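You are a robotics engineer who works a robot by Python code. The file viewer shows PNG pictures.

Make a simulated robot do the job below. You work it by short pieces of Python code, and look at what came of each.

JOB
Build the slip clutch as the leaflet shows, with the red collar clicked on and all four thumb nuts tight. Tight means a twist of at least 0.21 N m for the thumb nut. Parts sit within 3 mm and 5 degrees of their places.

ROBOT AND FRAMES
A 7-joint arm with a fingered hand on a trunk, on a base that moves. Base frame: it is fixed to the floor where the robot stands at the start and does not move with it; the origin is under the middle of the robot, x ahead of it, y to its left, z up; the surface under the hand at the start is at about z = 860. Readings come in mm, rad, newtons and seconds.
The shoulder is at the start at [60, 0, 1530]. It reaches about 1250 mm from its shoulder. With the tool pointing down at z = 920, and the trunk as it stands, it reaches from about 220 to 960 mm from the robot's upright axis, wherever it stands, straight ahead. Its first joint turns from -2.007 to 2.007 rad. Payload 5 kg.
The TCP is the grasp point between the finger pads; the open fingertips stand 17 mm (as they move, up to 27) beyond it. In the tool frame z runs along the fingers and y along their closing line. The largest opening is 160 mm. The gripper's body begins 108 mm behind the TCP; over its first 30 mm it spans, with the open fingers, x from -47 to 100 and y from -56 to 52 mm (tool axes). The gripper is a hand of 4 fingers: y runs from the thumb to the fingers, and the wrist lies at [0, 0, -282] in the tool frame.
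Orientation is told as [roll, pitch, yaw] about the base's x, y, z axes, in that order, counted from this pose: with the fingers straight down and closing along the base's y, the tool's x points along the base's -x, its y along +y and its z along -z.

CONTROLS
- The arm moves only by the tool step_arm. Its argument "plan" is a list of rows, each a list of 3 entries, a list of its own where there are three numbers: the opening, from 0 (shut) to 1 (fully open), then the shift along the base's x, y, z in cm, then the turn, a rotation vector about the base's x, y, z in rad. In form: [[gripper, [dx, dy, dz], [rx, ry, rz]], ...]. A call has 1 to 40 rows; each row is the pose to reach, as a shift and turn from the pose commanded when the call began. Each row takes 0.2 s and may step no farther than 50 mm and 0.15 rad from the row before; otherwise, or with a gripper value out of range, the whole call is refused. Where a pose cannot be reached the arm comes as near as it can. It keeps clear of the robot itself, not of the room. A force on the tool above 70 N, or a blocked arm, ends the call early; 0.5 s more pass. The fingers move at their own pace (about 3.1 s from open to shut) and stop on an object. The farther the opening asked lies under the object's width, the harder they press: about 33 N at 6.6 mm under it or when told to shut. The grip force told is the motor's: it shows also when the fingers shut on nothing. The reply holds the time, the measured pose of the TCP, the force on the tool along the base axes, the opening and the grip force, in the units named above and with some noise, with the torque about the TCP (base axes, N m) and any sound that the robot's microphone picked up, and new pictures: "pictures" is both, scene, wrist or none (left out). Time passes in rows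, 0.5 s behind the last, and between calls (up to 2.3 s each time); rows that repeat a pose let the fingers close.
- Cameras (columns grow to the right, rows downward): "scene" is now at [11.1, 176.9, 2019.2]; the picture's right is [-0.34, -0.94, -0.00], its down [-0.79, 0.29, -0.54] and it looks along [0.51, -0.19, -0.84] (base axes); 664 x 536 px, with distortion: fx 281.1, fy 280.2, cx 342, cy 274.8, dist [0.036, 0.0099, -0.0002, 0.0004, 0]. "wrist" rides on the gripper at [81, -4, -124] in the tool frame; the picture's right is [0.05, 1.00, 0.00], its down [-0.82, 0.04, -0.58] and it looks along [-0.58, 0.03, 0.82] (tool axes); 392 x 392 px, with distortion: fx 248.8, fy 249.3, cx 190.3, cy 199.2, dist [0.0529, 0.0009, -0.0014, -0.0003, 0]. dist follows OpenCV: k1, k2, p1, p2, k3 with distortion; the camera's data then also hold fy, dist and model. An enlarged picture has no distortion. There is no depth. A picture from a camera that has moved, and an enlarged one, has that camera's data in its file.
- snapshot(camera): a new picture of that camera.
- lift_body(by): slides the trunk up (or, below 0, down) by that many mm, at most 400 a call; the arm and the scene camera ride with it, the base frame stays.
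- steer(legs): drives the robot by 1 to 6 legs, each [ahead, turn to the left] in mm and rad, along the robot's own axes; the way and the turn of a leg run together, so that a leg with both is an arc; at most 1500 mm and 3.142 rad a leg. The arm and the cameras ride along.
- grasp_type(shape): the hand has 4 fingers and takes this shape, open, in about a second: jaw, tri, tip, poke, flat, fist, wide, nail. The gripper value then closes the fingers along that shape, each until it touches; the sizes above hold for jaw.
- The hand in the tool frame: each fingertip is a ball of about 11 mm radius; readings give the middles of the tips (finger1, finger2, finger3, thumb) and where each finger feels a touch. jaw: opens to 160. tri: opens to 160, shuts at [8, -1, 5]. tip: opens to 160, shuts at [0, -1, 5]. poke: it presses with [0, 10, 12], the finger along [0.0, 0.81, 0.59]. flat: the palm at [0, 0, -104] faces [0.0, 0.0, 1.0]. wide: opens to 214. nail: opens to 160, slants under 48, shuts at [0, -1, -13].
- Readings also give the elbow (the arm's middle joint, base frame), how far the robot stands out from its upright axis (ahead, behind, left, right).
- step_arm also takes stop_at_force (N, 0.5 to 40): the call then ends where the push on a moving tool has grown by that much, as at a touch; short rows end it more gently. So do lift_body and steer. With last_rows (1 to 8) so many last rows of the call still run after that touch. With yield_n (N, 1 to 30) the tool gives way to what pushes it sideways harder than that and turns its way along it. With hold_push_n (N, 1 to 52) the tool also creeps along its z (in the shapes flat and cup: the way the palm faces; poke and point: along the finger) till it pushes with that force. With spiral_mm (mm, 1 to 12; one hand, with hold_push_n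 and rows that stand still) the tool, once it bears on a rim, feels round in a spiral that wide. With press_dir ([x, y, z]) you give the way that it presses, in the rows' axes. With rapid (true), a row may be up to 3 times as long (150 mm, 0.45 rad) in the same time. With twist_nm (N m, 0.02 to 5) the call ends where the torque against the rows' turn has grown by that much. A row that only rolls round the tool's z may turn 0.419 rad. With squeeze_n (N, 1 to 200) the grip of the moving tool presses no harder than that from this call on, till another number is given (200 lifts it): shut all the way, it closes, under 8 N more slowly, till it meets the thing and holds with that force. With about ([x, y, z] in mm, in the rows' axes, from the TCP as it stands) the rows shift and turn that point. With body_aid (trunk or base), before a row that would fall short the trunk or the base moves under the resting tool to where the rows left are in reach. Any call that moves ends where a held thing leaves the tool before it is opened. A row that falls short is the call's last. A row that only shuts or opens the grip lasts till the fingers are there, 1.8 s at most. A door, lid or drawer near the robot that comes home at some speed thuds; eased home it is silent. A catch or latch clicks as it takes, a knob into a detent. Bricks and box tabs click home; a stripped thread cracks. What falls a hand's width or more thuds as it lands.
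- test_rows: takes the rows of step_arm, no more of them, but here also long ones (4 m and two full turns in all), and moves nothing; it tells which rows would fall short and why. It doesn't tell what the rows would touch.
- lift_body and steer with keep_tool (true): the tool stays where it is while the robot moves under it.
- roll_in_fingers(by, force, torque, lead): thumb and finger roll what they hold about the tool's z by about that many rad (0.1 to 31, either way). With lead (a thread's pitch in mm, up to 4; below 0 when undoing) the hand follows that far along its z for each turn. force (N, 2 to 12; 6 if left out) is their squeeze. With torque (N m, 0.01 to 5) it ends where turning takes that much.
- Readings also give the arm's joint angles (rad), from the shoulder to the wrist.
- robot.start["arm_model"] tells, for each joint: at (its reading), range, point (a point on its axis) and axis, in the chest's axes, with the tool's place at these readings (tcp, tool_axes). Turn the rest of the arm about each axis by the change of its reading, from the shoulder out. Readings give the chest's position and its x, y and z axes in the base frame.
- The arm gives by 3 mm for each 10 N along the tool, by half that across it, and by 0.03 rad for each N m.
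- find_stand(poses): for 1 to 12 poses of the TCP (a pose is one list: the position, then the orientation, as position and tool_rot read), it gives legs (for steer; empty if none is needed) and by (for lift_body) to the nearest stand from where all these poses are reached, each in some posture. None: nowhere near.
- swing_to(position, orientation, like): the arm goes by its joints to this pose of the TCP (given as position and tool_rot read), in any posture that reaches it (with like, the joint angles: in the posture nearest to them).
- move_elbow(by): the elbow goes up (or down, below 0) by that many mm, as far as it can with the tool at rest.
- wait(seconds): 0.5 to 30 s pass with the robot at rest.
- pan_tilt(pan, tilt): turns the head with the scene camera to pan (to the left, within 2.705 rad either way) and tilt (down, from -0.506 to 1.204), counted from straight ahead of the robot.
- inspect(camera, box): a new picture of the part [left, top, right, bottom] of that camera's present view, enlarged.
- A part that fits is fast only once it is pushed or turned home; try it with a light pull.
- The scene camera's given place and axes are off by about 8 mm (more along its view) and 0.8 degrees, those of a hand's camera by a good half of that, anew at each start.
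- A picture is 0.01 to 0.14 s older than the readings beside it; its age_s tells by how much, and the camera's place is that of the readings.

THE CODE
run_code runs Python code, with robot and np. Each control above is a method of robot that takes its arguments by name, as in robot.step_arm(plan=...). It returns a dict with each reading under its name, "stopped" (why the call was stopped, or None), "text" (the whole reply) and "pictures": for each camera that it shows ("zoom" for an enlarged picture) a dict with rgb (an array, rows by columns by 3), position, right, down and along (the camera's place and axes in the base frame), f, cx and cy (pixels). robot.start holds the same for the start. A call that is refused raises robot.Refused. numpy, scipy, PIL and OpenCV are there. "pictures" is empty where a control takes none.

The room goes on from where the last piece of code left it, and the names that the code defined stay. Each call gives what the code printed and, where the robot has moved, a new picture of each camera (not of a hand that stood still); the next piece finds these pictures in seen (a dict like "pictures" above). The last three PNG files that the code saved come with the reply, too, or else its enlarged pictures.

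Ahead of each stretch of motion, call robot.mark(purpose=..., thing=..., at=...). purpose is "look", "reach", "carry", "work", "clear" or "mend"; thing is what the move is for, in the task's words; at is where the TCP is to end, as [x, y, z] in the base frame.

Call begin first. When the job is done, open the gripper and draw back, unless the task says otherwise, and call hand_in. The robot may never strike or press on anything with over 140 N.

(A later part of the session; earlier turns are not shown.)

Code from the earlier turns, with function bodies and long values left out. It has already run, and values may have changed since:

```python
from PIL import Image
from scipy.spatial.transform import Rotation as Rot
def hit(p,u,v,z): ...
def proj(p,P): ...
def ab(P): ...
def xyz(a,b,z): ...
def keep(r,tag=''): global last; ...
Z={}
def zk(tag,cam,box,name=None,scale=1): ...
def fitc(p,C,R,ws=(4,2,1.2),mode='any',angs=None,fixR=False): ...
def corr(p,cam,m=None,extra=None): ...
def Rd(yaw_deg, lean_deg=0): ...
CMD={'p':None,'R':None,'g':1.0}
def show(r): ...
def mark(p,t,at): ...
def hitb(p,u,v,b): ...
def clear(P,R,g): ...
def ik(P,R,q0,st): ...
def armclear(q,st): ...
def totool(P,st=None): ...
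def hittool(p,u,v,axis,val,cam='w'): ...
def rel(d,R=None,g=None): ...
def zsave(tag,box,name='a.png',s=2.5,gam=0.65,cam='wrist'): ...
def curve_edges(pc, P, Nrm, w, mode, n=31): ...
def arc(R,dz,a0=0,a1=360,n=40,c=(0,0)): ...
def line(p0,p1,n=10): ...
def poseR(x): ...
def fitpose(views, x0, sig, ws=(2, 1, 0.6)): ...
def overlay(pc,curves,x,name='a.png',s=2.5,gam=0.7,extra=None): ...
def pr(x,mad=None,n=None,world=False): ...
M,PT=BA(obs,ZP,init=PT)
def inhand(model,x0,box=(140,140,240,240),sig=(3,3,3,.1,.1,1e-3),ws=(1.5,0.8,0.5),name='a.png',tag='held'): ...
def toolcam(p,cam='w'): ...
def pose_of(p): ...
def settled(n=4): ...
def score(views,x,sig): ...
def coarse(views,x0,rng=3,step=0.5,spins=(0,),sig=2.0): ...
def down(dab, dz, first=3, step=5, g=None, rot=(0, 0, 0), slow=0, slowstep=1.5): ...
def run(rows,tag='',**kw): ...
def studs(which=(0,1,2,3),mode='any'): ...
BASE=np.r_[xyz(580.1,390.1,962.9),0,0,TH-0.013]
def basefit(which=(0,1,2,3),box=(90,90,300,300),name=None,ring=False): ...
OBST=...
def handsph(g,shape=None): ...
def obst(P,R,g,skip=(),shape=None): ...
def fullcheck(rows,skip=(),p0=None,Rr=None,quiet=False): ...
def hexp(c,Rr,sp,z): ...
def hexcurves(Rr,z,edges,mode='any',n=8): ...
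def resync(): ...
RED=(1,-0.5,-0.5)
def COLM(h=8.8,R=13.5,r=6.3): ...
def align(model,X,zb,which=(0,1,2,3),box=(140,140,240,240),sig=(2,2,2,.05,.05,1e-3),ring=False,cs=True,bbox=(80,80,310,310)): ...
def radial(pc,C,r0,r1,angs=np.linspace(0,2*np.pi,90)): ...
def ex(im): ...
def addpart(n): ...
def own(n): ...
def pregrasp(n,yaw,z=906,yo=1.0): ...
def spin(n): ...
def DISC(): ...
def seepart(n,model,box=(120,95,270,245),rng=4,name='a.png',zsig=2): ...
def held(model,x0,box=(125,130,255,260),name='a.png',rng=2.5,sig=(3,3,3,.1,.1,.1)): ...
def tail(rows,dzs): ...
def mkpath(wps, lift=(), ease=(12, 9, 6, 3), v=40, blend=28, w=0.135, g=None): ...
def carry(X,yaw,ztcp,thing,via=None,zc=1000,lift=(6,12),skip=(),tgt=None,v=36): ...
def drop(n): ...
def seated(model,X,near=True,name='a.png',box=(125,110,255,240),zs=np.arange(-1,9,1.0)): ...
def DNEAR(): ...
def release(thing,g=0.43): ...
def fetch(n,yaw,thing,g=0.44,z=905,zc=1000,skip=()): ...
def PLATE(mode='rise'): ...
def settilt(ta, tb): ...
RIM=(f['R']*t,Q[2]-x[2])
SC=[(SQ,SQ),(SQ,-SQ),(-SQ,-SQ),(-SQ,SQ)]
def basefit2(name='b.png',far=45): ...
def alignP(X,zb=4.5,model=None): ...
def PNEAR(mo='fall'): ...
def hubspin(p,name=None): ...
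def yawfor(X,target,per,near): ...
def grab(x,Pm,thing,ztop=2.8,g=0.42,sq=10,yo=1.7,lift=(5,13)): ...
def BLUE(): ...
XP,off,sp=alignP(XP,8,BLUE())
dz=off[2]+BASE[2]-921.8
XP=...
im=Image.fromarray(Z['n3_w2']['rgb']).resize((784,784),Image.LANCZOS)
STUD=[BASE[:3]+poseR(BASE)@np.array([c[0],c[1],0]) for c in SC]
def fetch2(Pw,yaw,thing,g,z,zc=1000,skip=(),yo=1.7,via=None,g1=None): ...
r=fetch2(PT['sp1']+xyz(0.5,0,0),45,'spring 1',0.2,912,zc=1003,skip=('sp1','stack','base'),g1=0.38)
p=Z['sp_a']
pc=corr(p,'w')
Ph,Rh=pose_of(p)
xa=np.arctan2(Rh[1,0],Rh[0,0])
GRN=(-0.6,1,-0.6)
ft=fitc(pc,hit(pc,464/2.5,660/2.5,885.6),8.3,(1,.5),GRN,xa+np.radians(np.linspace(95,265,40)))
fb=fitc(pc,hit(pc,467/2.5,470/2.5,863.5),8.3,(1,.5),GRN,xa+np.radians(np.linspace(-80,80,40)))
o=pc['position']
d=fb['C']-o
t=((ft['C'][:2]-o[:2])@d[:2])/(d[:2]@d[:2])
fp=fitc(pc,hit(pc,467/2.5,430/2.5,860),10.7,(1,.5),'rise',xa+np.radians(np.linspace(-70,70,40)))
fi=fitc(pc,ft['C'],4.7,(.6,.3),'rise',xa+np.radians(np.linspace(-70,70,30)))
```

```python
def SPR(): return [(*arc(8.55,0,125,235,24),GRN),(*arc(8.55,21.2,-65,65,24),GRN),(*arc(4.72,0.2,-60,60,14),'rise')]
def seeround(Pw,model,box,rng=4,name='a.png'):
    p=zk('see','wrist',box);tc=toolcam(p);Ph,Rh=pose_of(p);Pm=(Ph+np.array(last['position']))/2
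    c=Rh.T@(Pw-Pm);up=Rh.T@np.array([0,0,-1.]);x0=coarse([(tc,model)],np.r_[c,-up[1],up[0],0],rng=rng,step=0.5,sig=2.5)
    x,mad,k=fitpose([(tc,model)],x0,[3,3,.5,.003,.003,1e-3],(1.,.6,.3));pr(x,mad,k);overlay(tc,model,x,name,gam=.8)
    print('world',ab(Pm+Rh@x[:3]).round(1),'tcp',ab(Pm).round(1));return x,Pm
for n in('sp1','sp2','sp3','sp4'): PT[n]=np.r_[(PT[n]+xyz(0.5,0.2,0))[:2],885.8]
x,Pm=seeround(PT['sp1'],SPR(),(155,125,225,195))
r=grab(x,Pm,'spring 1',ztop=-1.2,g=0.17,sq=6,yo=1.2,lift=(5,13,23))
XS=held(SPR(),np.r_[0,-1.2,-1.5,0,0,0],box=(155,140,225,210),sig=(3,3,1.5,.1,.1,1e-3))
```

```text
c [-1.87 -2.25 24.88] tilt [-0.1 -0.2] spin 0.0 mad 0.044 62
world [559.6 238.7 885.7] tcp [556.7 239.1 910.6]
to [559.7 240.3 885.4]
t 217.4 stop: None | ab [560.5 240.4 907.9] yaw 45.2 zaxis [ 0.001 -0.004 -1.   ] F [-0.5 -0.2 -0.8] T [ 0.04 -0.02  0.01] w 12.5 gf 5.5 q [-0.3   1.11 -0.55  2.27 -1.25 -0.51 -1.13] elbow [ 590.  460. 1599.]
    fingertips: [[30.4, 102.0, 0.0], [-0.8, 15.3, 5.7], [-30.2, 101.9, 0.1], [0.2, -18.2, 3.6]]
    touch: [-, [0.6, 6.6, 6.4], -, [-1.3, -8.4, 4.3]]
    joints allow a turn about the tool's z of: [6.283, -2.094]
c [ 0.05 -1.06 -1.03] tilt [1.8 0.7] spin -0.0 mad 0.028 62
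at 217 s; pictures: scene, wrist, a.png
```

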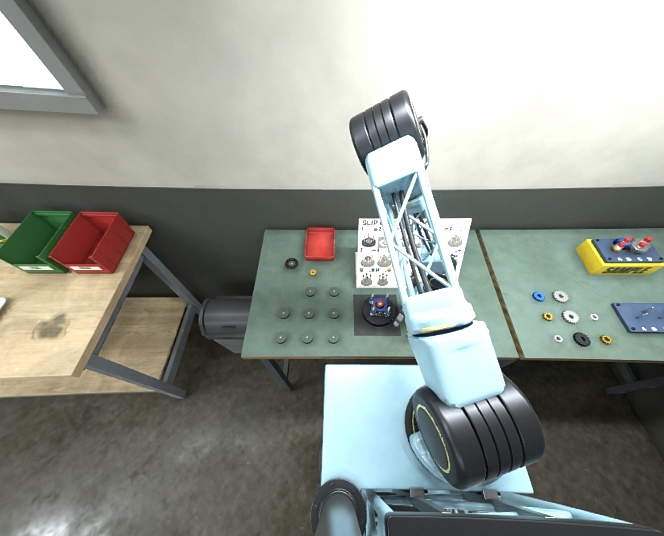

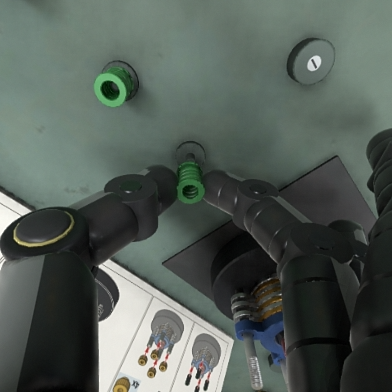

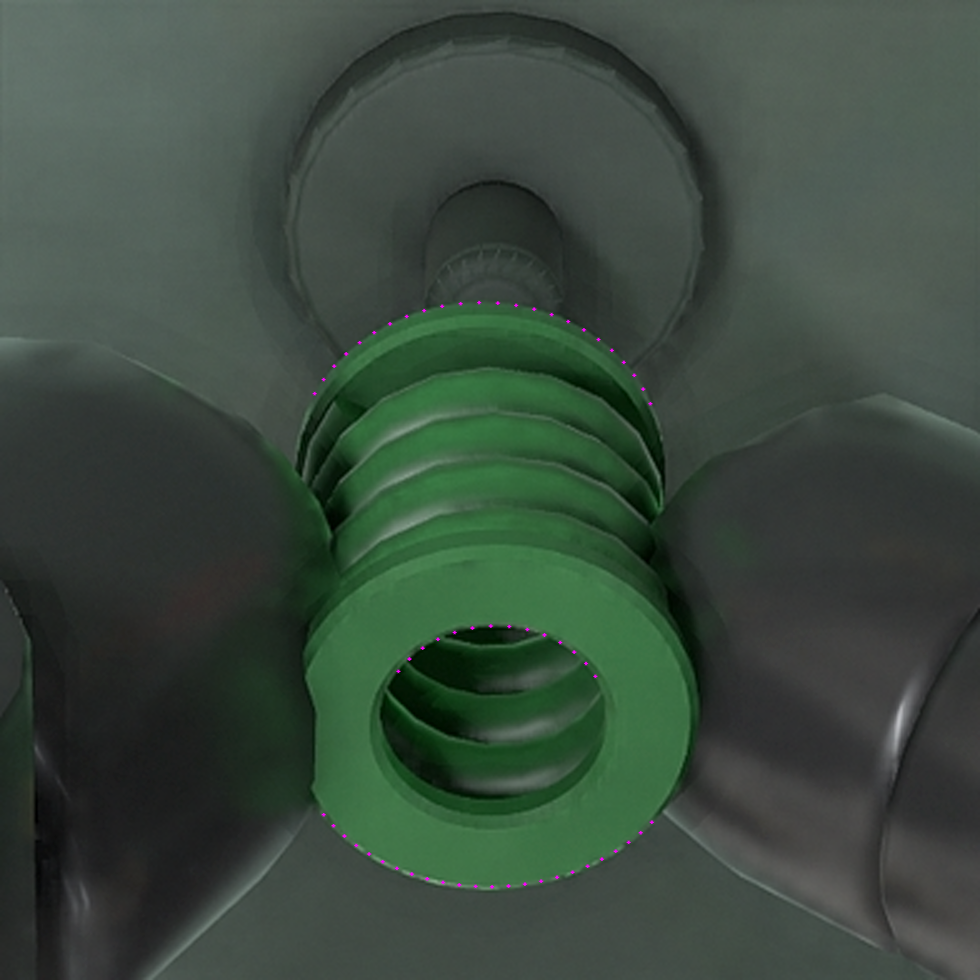

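```python
def visible(p,Pw,heldR=9,heldz=(-3,22),grow=1.0):
    Ph,Rh=pose_of(p);tc=toolcam(p);o=tc['position'];Q=(np.asarray(Pw)-Ph)@Rh
    ft=np.array(last['fingertips']);S=[]
    def seg(a,b,r,n=8):
        for t in np.linspace(0,1,n): S.append(np.r_[np.array(a)*(1-t)+np.array(b)*t,r])
    f2,th=ft[1],ft[3]
    seg(f2,(0,f2[1]+17,-22),12);seg((0,f2[1]+17,-22),(0,max(f2[1]+30,48),-55),13);seg((0,48,-55),(0,42,-100),14)
    seg(th,(0,th[1]-17,-26),14.5);seg((0,th[1]-17,-26),(0,min(th[1]-25,-50),-60),16);seg((0,-50,-60),(0,-45,-110),17)
    for k in(0,2): seg(ft[k],(ft[k][0],42,-100),15)
    if heldR: seg((0,-1,heldz[0]),(0,-1,heldz[1]),heldR)
    S=np.array(S);d=Q-o;L=np.linalg.norm(d,axis=1);d/=L[:,None];v=S[:,:3]-o;t=np.clip(d@v.T,0,L[:,None])
    dist=np.linalg.norm(v[None]-t[...,None]*d[:,None,:],axis=2);return (dist>S[:,3]+grow).all(1)
DONE=set()
def basefit3(name='b.png',heldR=9,heldz=(-3,22),guess=None,tops=None):
    Ph,Rh=pose_of(robot.snapshot(camera='wrist')['pictures']['wrist']);W=corr(robot.snapshot(camera='wrist')['pictures']['wrist'],'w')
    Rb=poseR(BASE);cam=Rb.T@(W['position']-BASE[:3]);va=np.degrees(np.arctan2(cam[1],cam[0]))
    cands=[(*arc(3.0,0,n=24,c=SC[i]),'any') for i in (tops if tops is not None else range(4))]+[(*arc(13.5,-22.6,va+105,va+255,30),RED),(*arc(5,-23.5,n=24),'any'),(*arc(RIM[0],RIM[1],va-60,va+60,30),'fall')]
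    views=[]
    for P,N,m in cands:
        Pw=BASE[:3]+P@Rb.T;ok=visible(W,Pw,heldR,heldz);uv=proj(W,Pw);ok&=(uv>4).all(1)&(uv<388).all(1)
        if ok.sum()<7: continue
        c=(uv[ok].min(0)+uv[ok].max(0))/2;h=max(33,(uv[ok].max(0)-uv[ok].min(0)).max()/2+10);c=np.clip(c,h,392-h)
        views.append((corr(zk('bf','wrist',[c[0]-h,c[1]-h,c[0]+h,c[1]+h]),'w'),[(P[ok],N[ok],m)]))
    x=coarse(views,BASE+np.r_[xyz(.4,.2,0),0,0,0],rng=2.8,step=.4,sig=3)
    x,mad,n=fitpose(views,x,[3,3,1.2,1e-4,1e-4,.003],(.7,.4,.3));print(len(views),'features',end=' ');pr(x,mad,n,True)
    p=zk('bf','wrist',(60,40,340,320));overlay(corr(p,'w'),[c for v in views for c in v[1]],x,name);return x,pose_of(p)
def alignR(model,X,zb,i,box=(155,140,225,210),heldR=9,heldz=(-3,22),tops=None):
    x=held(model,X,box=box,rng=1,sig=(2,2,1,.1,.1,1e-3));xb,(Ph,Rh)=basefit3(heldR=heldR,heldz=heldz,tops=tops)
    st=xb[:3]+poseR(xb)@np.array([*SC[i],0]);bot=Ph+Rh@(x[:3]+poseR(x)@[0,0,zb]);off=ab(bot-st);ax=ab((Rh@poseR(x))[:,2])
    print('bottom off',off[:2].round(2),'above tip %.1f'%off[2],'axis',ax.round(3));return x,off,ax
def carryR(X,zb,i,yaw,thing,gap=5,zc=1012,via=None,skip=(),level=True,v=34):
    Rg=Rd(yaw)
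    if level: Rg=Rg@Rot.from_rotvec([-X[3],-X[4],0]).as_matrix()
    b=X[:3]+poseR(X)@[0,0,zb];T=STUD[i]+xyz(0.4,0.1,gap)-Rg@b
    a0=ab(CMD['p']);t=ab(T);dv=t[:2]-a0[:2];L=np.linalg.norm(dv);m=t[:2]-dv/L*min(95,0.7*L)
    Rm=Rot.from_matrix(np.array([CMD['R'],Rg,Rg])).mean().as_matrix()
    ease=(7,5,3);wps=(via or [])+[(xyz(m[0],m[1],zc-6),Rm,0),(T+[0,0,0],Rg,0)]
    wps=wps[:-1]+[(np.r_[T[:2],max(zc,T[2]+sum(ease)+8)],Rg,0),wps[-1]]
    rows=mkpath(wps,ease=ease,v=v,blend=22);g=last['grip_width']/160
    ok=fullcheck([[g,a,b] for _,a,b in rows],skip);tt=robot.test_rows(plan=rows)['text'].split('\n')[0];print(tt)
    if ok<2 or not tt.startswith('every'): raise Exception('path not clear')
    mark('carry',thing,T);r=run(rows,thing+' carry');print('cmd',ab(CMD['p']).round(1));return r
OBST['sp1']=(558.6,238.7,4,875)
r=carryR(XS,21.6,2,45,'spring 1')
XS,off,axs=alignR(SPR(),XS,21.6,2)
```

```text
rows 11 nearest part 13 st2 (row 10) leaflet/wall/table [117. 403.  43.]
every row is in reach
t 220.0 stop: None | ab [552.8 362.1 987.9] yaw 45.1 zaxis [-0.008  0.032 -0.999] F [ 0.7  0.7 -0.1] T [0.   0.01 0.01] w 12.5 gf 6.2 q [-0.48  0.87 -0.49  2.39 -1.45 -0.4  -0.78] elbow [ 512.  515. 1703.]
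    fingertips: [[30.1, 94.8, 5.1], [-0.8, 15.3, 5.7], [-30.8, 94.3, 5.0], [0.2, -18.2, 3.6]]
    touch: [-, [1.3, 6.8, 5.7], -, [-1.1, -8.4, 3.6]]
    joints allow a turn about the tool's z of: [6.283, -2.269]
cmd [551.1 363.1 988.5]
c [ 0.23 -1.09 -1.41] tilt [1.7 0.5] spin -0.0 mad 0.013 62
3 features c [580.85 390.   963.1 ] tilt [0. 0.] spin -0.8 mad 0.046 61
bottom off [ 0.11 -1.11] above tip 5.0 axis [ 0.008  0.005 -1.   ]
at 220 s; pictures: scene, wrist, a.png, b.png
```

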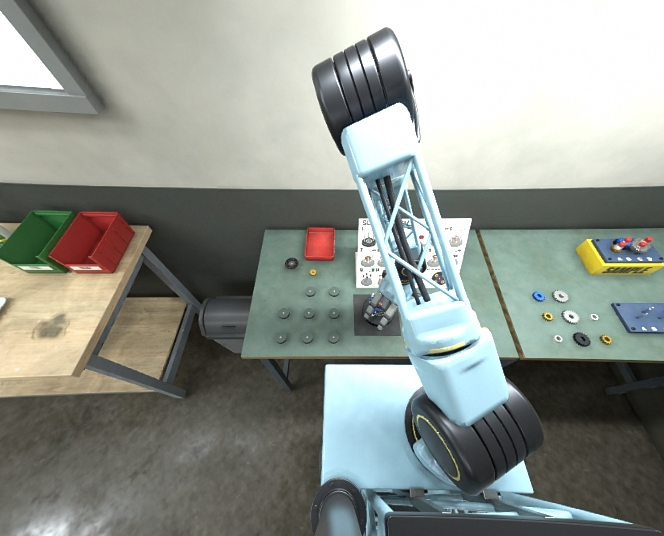

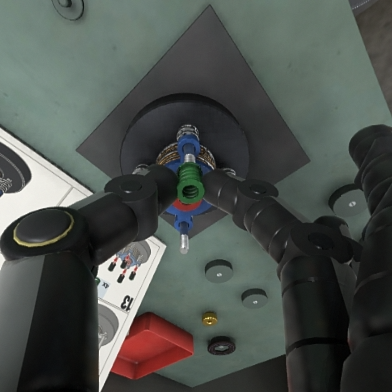

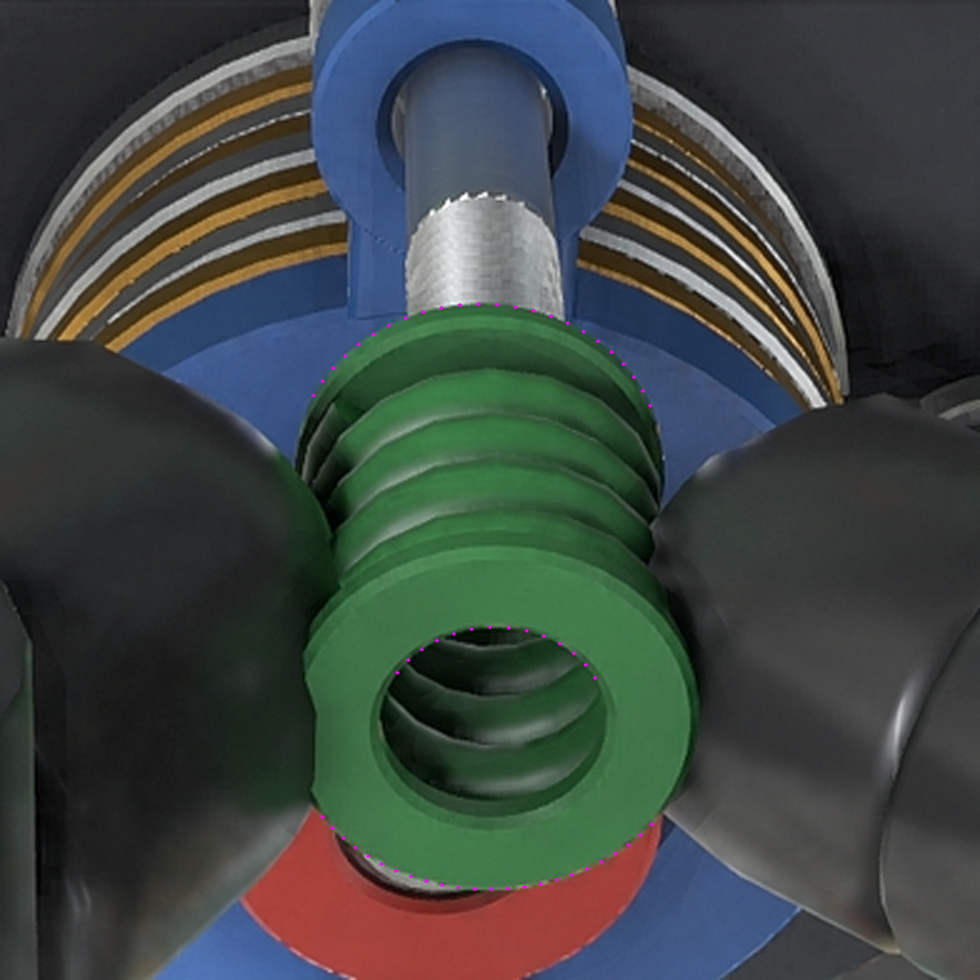

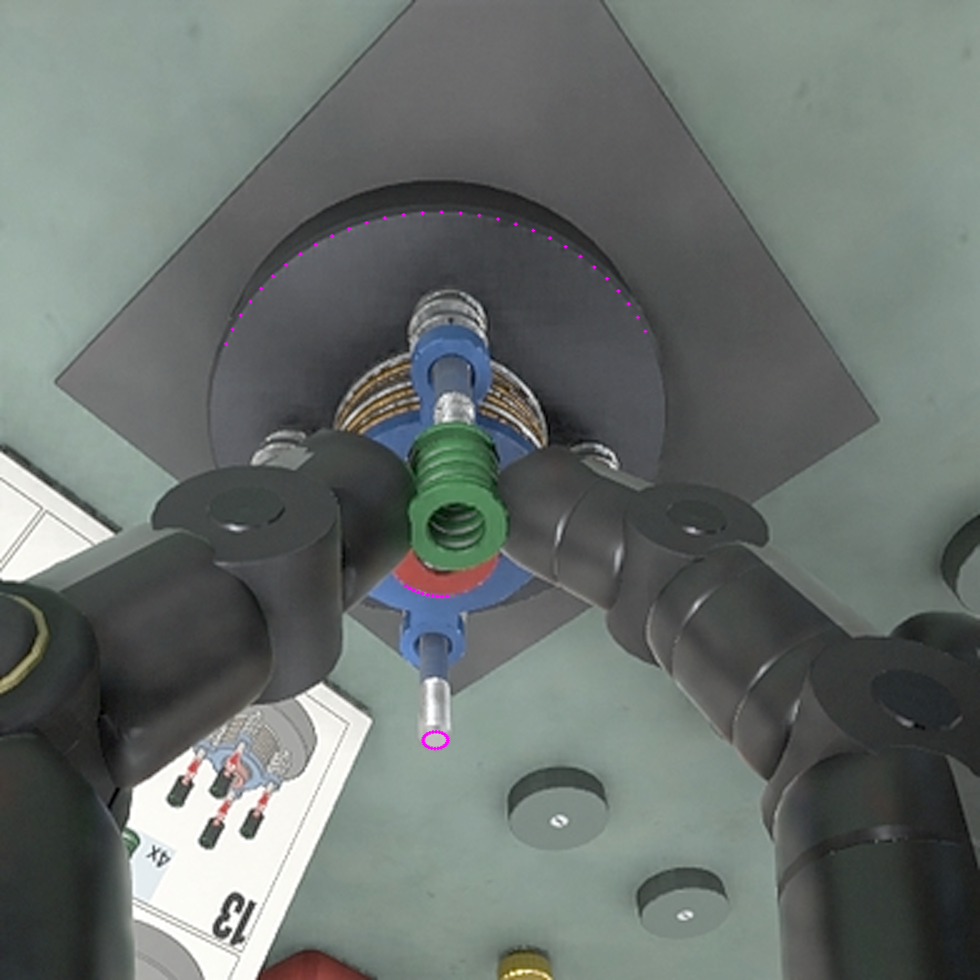

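```python
print(ab(CMD['p']) if isinstance(CMD,dict) else CMD)
XS,off,axs=alignR(SPR(),XS,21.6,2)
print(XS,off,axs)
```

```text
[551.127 363.101 988.507]
c [ 0.26 -1.09 -1.46] tilt [1.8 0.5] spin -0.0 mad 0.015 62
3 features c [580.86 390.01 963.1 ] tilt [0. 0.] spin -0.8 mad 0.048 61
bottom off [ 0.09 -1.14] above tip 5.0 axis [ 0.008  0.005 -1.   ]
[ 0.26  -1.094 -1.458  0.031  0.008 -0.   ] [ 0.085 -1.138  5.001] [ 0.008  0.005 -1.   ]
at 220 s; pictures: a.png, b.png
```

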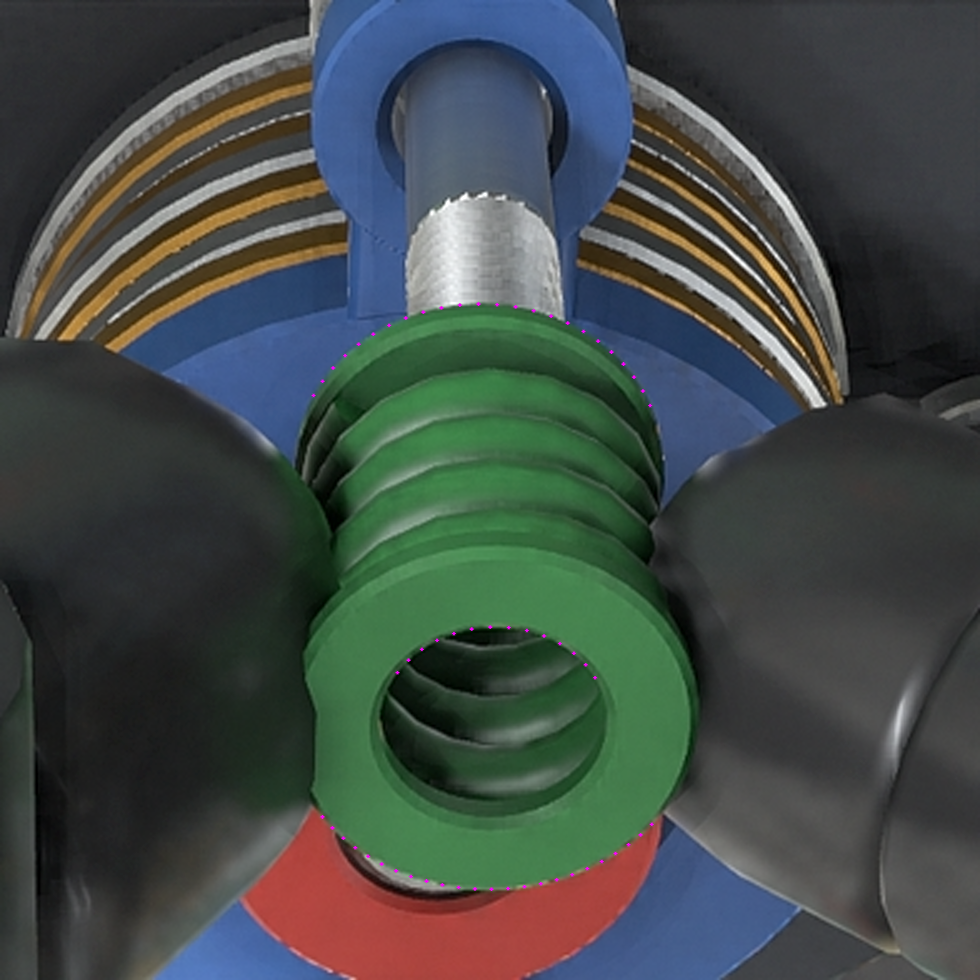

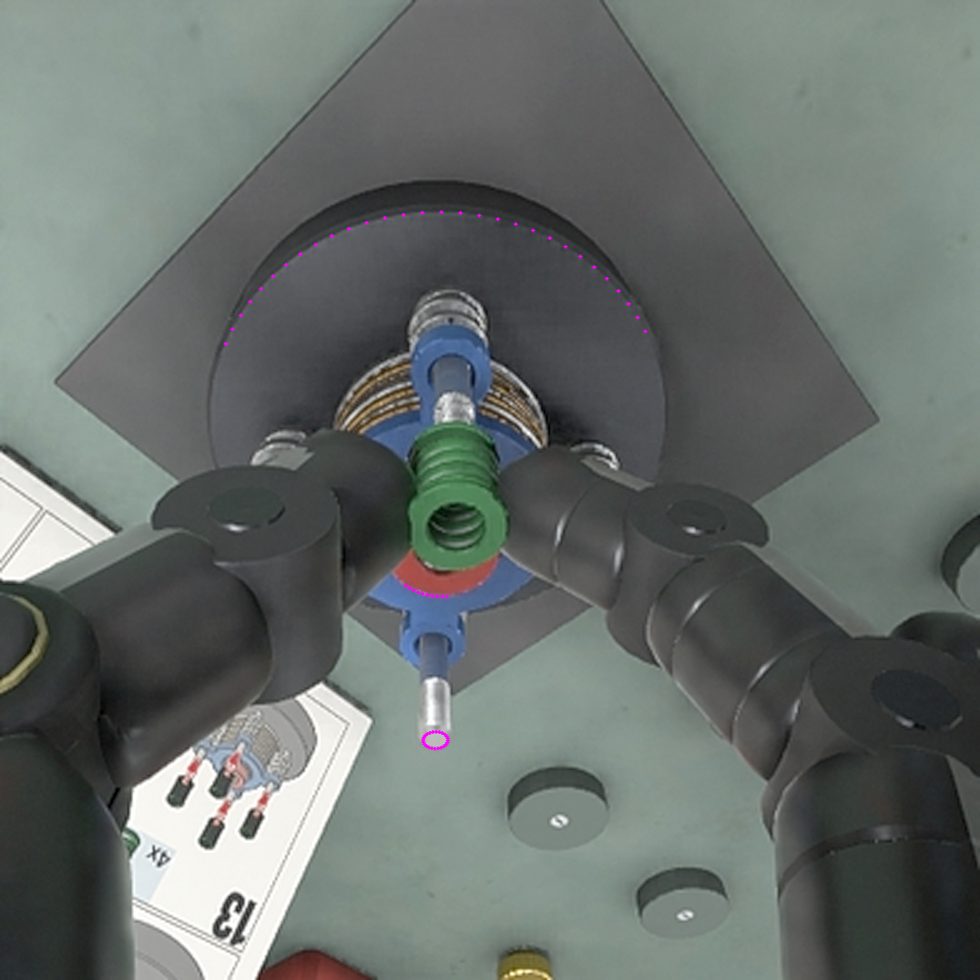

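```python
p=ab(CMD['p'])
mark('carry','green spring 1',xyz(p[0]-0.1,p[1]+1.0,p[2]-38))
rows=down((-0.1,1.0),38,first=1.5,step=4)
print(len(rows))
r=run(rows,'sp1dn',stop_at_force=4)
print(r['text'])
```

```text
11
t 222.4 stop: None | ab [551.2 365.3 950.5] yaw 45.1 zaxis [-0.008  0.032 -0.999] F [ 1.2 -1.1  0.8] T [ 0.   -0.02  0.  ] w 12.3 gf 6.3 q [-0.5   0.97 -0.48  2.36 -1.3  -0.44 -0.89] elbow [ 534.  534. 1657.]
    fingertips: [[30.1, 94.8, 5.1], [-0.8, 15.3, 5.7], [-30.8, 94.3, 5.0], [0.2, -18.2, 3.6]]
    touch: [-, [0.8, 7.1, 6.4], -, [-1.8, -8.2, 4.1]]
    joints allow a turn about the tool's z of: [6.283, -2.269]
time_s: 222.4
position: [661.2, -5.1, 950.5]
tool_rot: [0.028, -0.017, 0.193]
wrist_force: [0.4, -1.6, 0.8]
wrist_torque: [-0.01, -0.02, 0.0]
grip_width: 12.3
gripper_force: 6.3
shape: tip
fingertips: [[30.1, 94.8, 5.1], [-0.8, 15.3, 5.7], [-30.8, 94.3, 5.0], [0.2, -18.2, 3.6]]
touch: [-, [0.8, 7.1, 6.4], -, [-1.8, -8.2, 4.1]]
joint angles: [-0.497, 0.967, -0.482, 2.358, -1.302, -0.44, -0.89]
elbow: [741.7, 144.5, 1656.6]
joints allow a turn about the tool's z of: [6.283, -2.269]
trunk travel left (down, up): [-763.0, 227.0]
robot x, y, heading: [267.1, 245.7, -0.61]
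stands out: [552.0, 310.0, 350.0, 350.0]
chest position: [262.8, 245.4, 1408.0]
chest axes: [[0.8197, -0.5728, -0.0003], [0.5728, 0.8197, -0.0001], [0.0003, 0.0, 1.0]]
head pan, tilt: [0.0, 0.997]
at 222 s; pictures: scene, wrist
```

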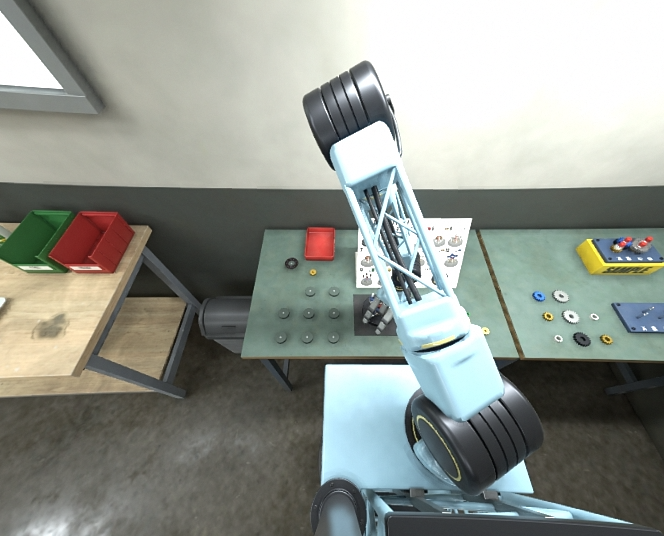

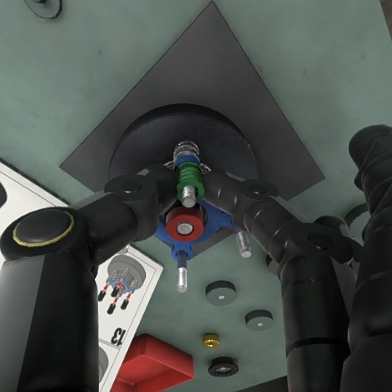

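```python
zsave('sp1on',(150,135,230,225),'a.png')
import inspect as _i
print(OBST)
print(PT)
```

```text
{'sp1': (558.6, 238.7, 4, 875), 'sp2': (557.8, 173.6, 10.5, 886), 'sp3': (557, 108.5, 10.5, 886), 'sp4': (556.3, 43.4, 10.5, 886), 'nut1': (491.2, -10.1, 14, 875), 'nut2': (477.6, 120.1, 14, 875), 'nut3': (np.float64(767.6322541689938), np.float64(660.0339409470043), 14, 875), 'nut4': (931.5, 319.5, 14, 875), 'puckW': (468.2, 239.8, 11, 872), 'base': (580.1, 390.1, 66, 889), 'shaft': (580.1, 390.1, 9, 940), 'K': (816, 757, 30, 877), 'st0': (np.float64(608.7495664297479), np.float64(418.0141960906535), 4, 963), 'st1': (np.float64(608.0141960906535), np.float64(361.4504335702521), 4, 963), 'st2': (np.float64(551.450433570252), np.float64(362.1858039093465), 4, 963), 'st3': (np.float64(552.1858039093463), np.float64(418.749566429748), 4, 963), 'hubin': (580.1, 390.1, 16, 941), 'pkD1': (np.float64(475.97559860671595), np.float64(771.2077108711749), 23.5, 872), 'pkD2': (np.float64(473.3484642775175), np.float64(570.4106148827918), 23.5, 872), 'pkD3': (np.float64(575.1902734897124), np.float64(669.6489129725358), 23.5, 872), 'pkD4': (np.float64(673.2390979775079), np.float64(567.999447376818), 23.5, 872), 'pkP1': (np.float64(576.3735779455349), np.float64(769.9922881064663), 23.5, 872), 'pkP2': (np.float64(474.7309601689595), np.float64(670.8019931940171), 23.5, 872), 'pkP3': (np.float64(572.7683999265225), np.float64(569.131612148057), 23.5, 872), 'pkB': (np.float64(675.7555783314151), np.float64(668.5439208324982), 23.5, 872), 'stack': (580.1, 390.1, 30, 930)}
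{'leafTR': array([ 719.864, -424.85 , 1127.827]), 'nut1': array([ 401.67 , -282.906,  874.722]), 'nut2': array([ 463.179, -167.32 ,  874.866]), 'nut4': array([ 951.033, -255.679,  875.   ]), 'ring': array([698.52 ,  -0.018, 892.971]), 'scB': array([933.999, 176.755, 870.572]), 'scD1': array([825.702, 373.538, 871.14 ]), 'scD2': array([711.307, 208.492, 871.206]), 'scD3': array([851.221, 233.872, 870.944]), 'scD4': array([875.723,  94.783, 872.562]), 'scK': array([1099.875,  171.416,  872.379]), 'scP1': array([908.279, 316.423, 871.202]), 'scP2': array([768.558, 290.971, 870.963]), 'scP3': array([793.038, 151.87 , 873.122]), 'scW': array([522.258, -62.786, 872.95 ]), 'shaft': array([699.573,  -0.703, 938.811]), 'sp1': array([ 597.154, -114.303,  885.8  ]), 'sp2': array([ 560.117, -167.914,  885.8  ]), 'sp3': array([ 523.096, -221.391,  885.8  ]), 'sp4': array([ 486.077, -275.041,  885.8  ]), 'st0': array([738.324,   6.478, 961.779]), 'st1': array([706.217, -40.126, 961.533]), 'st2': array([659.63 ,  -7.891, 961.575]), 'st3': array([691.73 ,  38.904, 962.213]), 'washer': array([ 829.6  , -473.752,  862.695]), 'washerB': array([ 838.922, -385.779,  862.118]), 'nut3': array([1005.434,  118.353,  875.   ])}
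at 222 s; pictures: a.png
```

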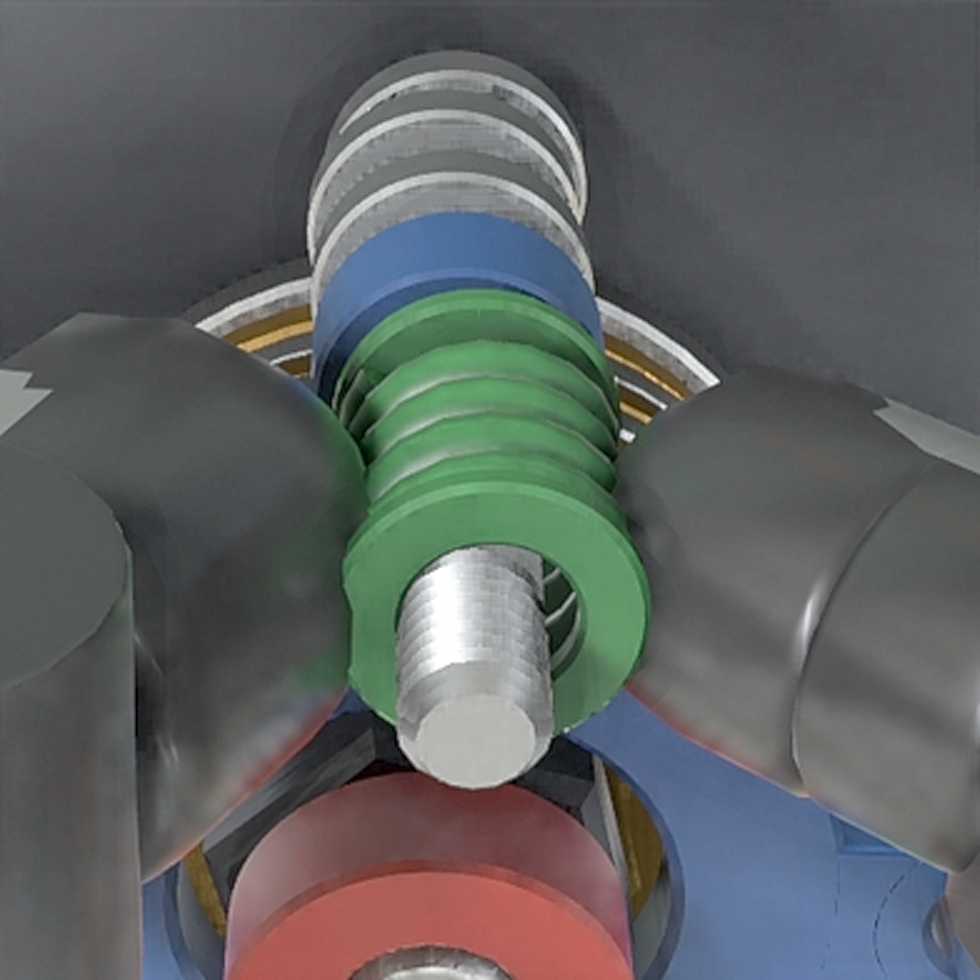

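```python
r=release('green spring 1',g=0.17)
zsave('sp1rel',(140,125,240,235),'a.png')
```

```text
t 224.1 stop: None | ab [550.8 365.5 950.8] yaw 45.1 zaxis [-0.008  0.032 -0.999] F [ 0.9 -0.1  0.8] T [0.03 0.01 0.02] w 26.6 gf 0.0 q [-0.5   0.97 -0.48  2.36 -1.3  -0.44 -0.89] elbow [ 536.  529. 1661.]
    mean force: [0.22, -0.34, 0.19]
    fingertips: [[29.8, 123.9, -13.4], [-0.2, 24.2, 6.0], [-30.5, 124.0, -14.0], [0.1, -26.4, 3.7]]
    joints allow a turn about the tool's z of: [6.283, -2.269]
at 224 s; pictures: scene, wrist, a.png
```

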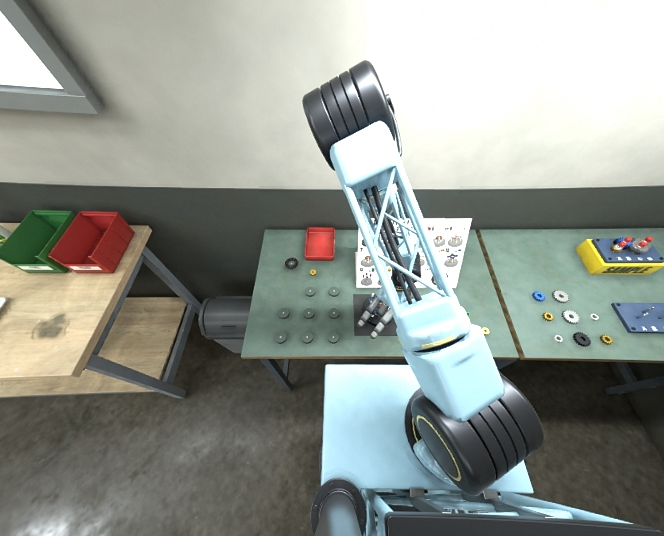

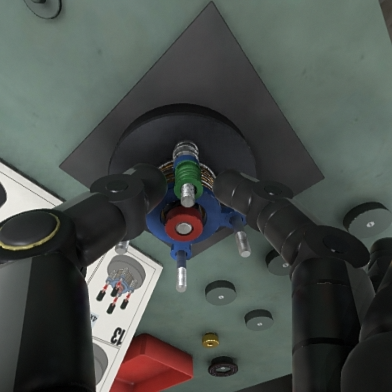

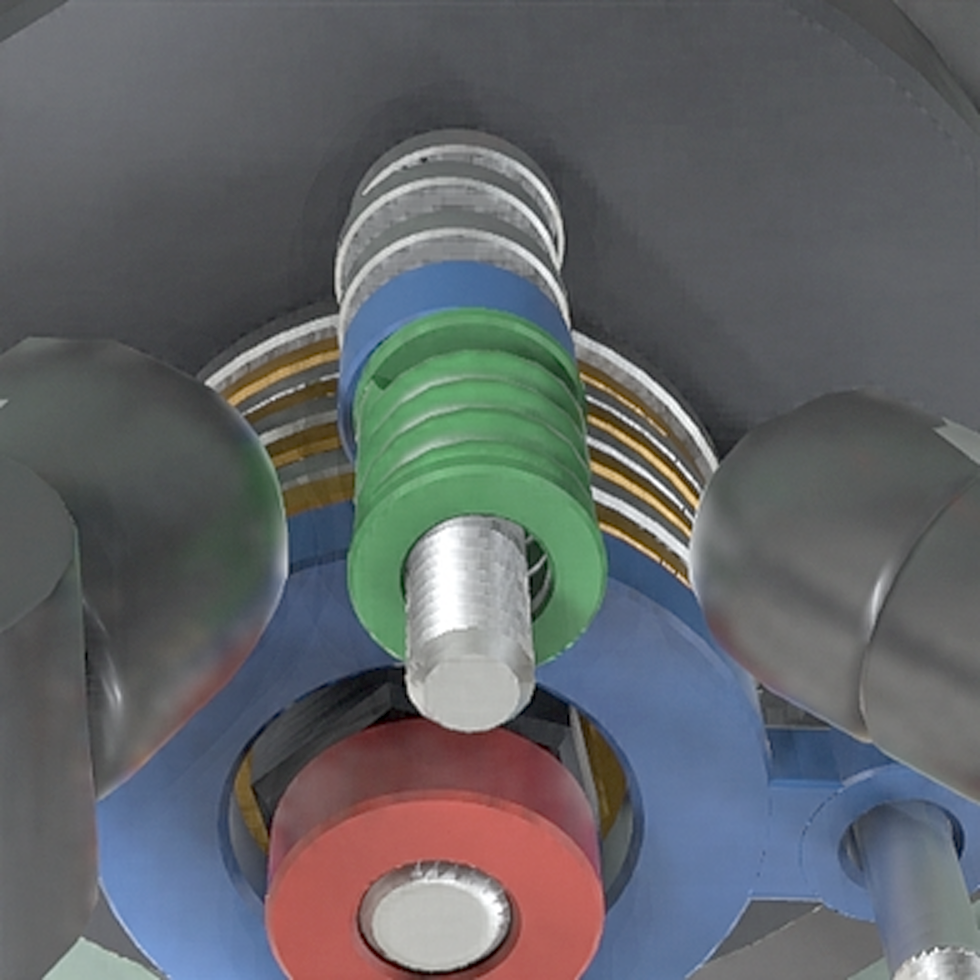

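```python
r=fetch2(PT['sp2'],45,'green spring 2',0.2,912,zc=1003,skip=('sp2','stack','base','st2','hubin','shaft'))
x,Pm=seeround(PT['sp2'],SPR(),(155,125,225,195))
```

```text
rows 13 nearest part 24 st1 (row 0) leaflet/wall/table [109. 404.  35.]
every row is in reach
t 227.0 stop: None | ab [558.2 175.5 910.4] yaw 44.8 zaxis [ 0.006  0.003 -1.   ] F [ 0.7 -0.5 -0.9] T [ 0.    0.01 -0.04] w 30.7 gf 0.1 q [-0.18  1.12 -0.58  2.24 -1.33 -0.54 -1.18] elbow [ 601.  399. 1595.]
    fingertips: [[29.8, 123.9, -13.4], [0.2, 26.0, 6.8], [-30.0, 124.8, -15.3], [-0.5, -29.1, 4.0]]
    joints allow a turn about the tool's z of: [6.283, -1.92]
cmd [557.1 175.  912. ]
c [-0.22 -1.87 25.33] tilt [0.  0.4] spin 0.0 mad 0.045 62
world [559.7 174.8 885.4] tcp [558.1 175.9 910.8]
at 227 s; pictures: scene, wrist, a.png
```

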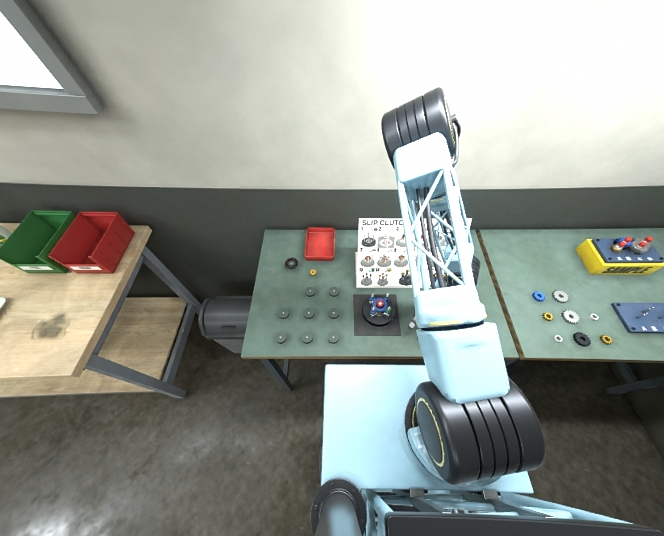

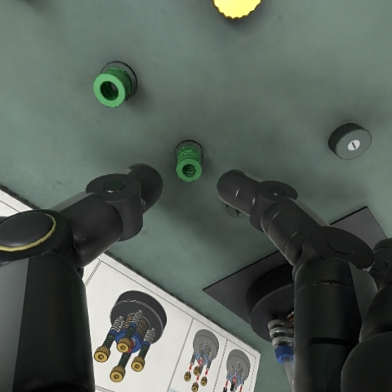

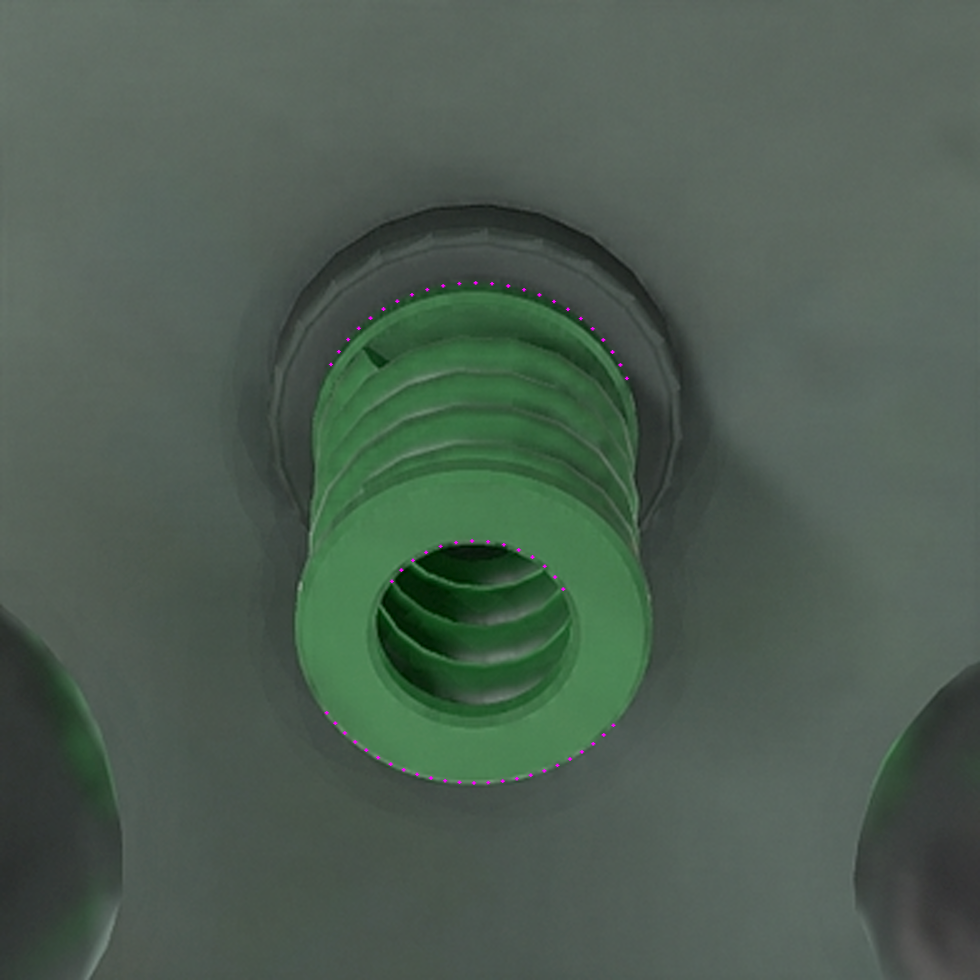

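```python
r=grab(x,Pm,'green spring 2',ztop=-1.2,g=0.17,sq=6,yo=1.2,lift=(5,13,23))
XS=held(SPR(),np.r_[0,-1.2,-1.5,0,0,0],box=(155,140,225,210),sig=(3,3,1.5,.1,.1,1e-3))
```

```text
to [558.5 175.3 885. ]
t 230.5 stop: None | ab [558.6 176.5 907.4] yaw 44.8 zaxis [ 0.006  0.003 -1.   ] F [ 0.  -0.2 -0.7] T [0.02 0.02 0.  ] w 10.8 gf 6.1 q [-0.17  1.12 -0.57  2.23 -1.32 -0.53 -1.19] elbow [ 606.  395. 1592.]
    fingertips: [[30.7, 98.9, 3.2], [0.5, 16.2, 6.3], [-30.7, 96.6, 3.9], [-0.8, -17.5, 5.1]]
    touch: [-, [0.9, 7.8, 6.3], -, [-1.0, -7.9, 3.8]]
    joints allow a turn about the tool's z of: [6.283, -2.094]
c [-0.43 -0.51 -1.44] tilt [2.4 1.6] spin -0.0 mad 0.02 62
at 230 s; pictures: scene, wrist, a.png
```

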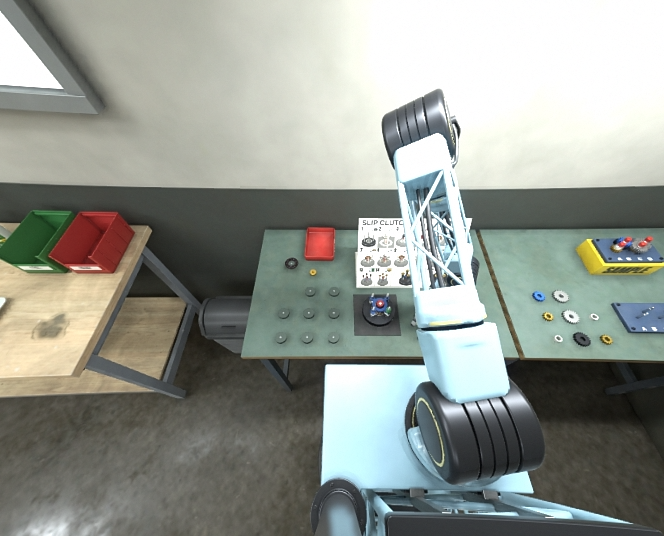

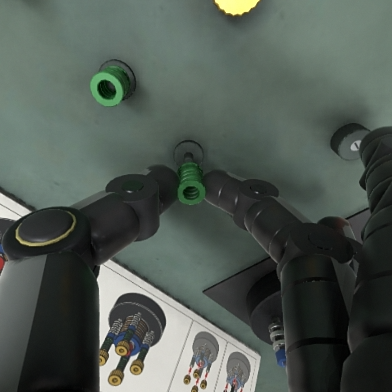

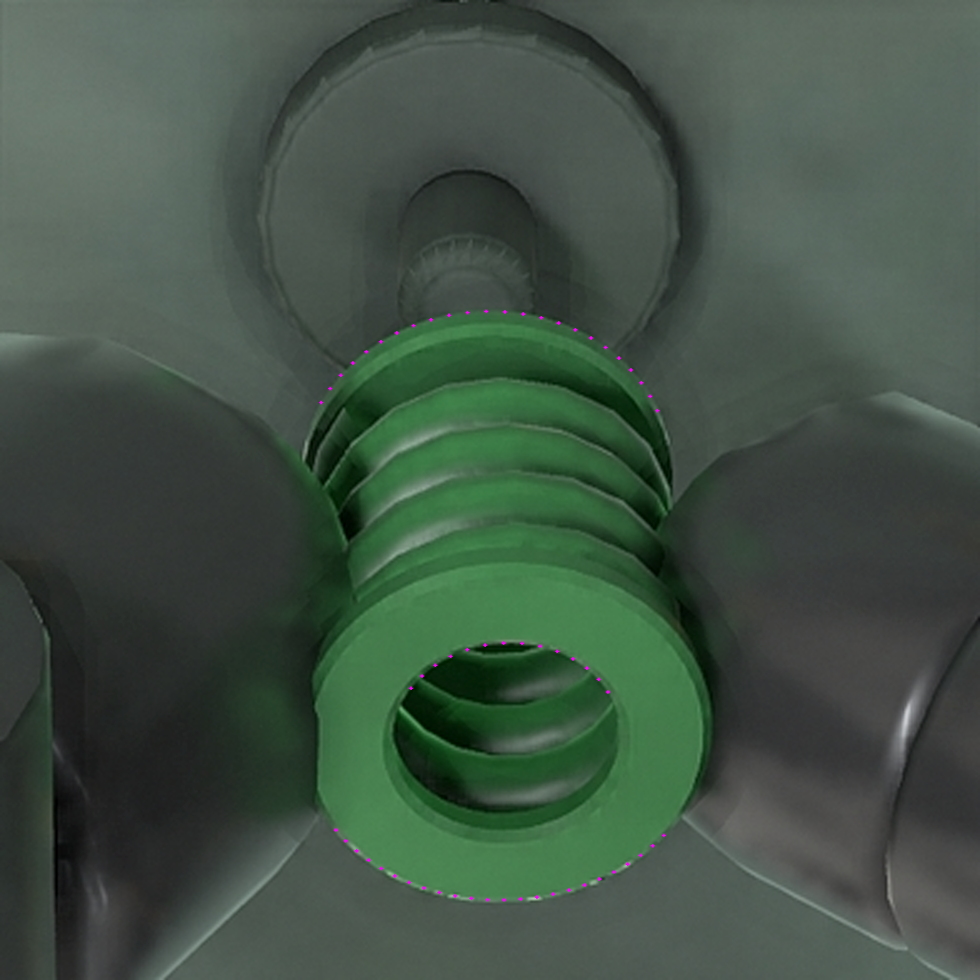

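```python
OBST['sp2']=(557.8,173.6,4,875)
r=carryR(XS,21.6,0,45,'green spring 2',skip=('sp2',))
XS,off,axs=alignR(SPR(),XS,21.6,0)
```

```text
rows 13 nearest part 9 st2 (row 3) leaflet/wall/table [107. 355.  38.]
every row is in reach
t 233.5 stop: None | ab [608.  418.5 987.1] yaw 45.2 zaxis [-0.006  0.049 -0.999] F [ 0.2  0.5 -0.1] T [-0.01  0.01 -0.02] w 10.8 gf 6.1 q [-0.57  0.88 -0.48  2.25 -1.7  -0.42 -0.41] elbow [ 500.  549. 1695.]
    fingertips: [[30.7, 98.9, 3.2], [0.5, 16.2, 6.3], [-29.8, 94.7, 4.7], [-0.8, -17.5, 5.1]]
    touch: [-, [1.4, 7.8, 5.9], -, [-0.6, -8.0, 3.7]]
    joints allow a turn about the tool's z of: [3.316, -3.491]
cmd [608.5 418.2 988.1]
c [-0.37 -0.56 -1.66] tilt [2.4 1.5] spin -0.0 mad 0.025 61
6 features c [580.95 391.35 962.01] tilt [-0.  0.] spin -0.7 mad 0.032 117
bottom off [-0.67 -0.09] above tip 4.5 axis [ 0.005  0.    -1.   ]
at 233 s; pictures: scene, wrist, a.png, b.png
```

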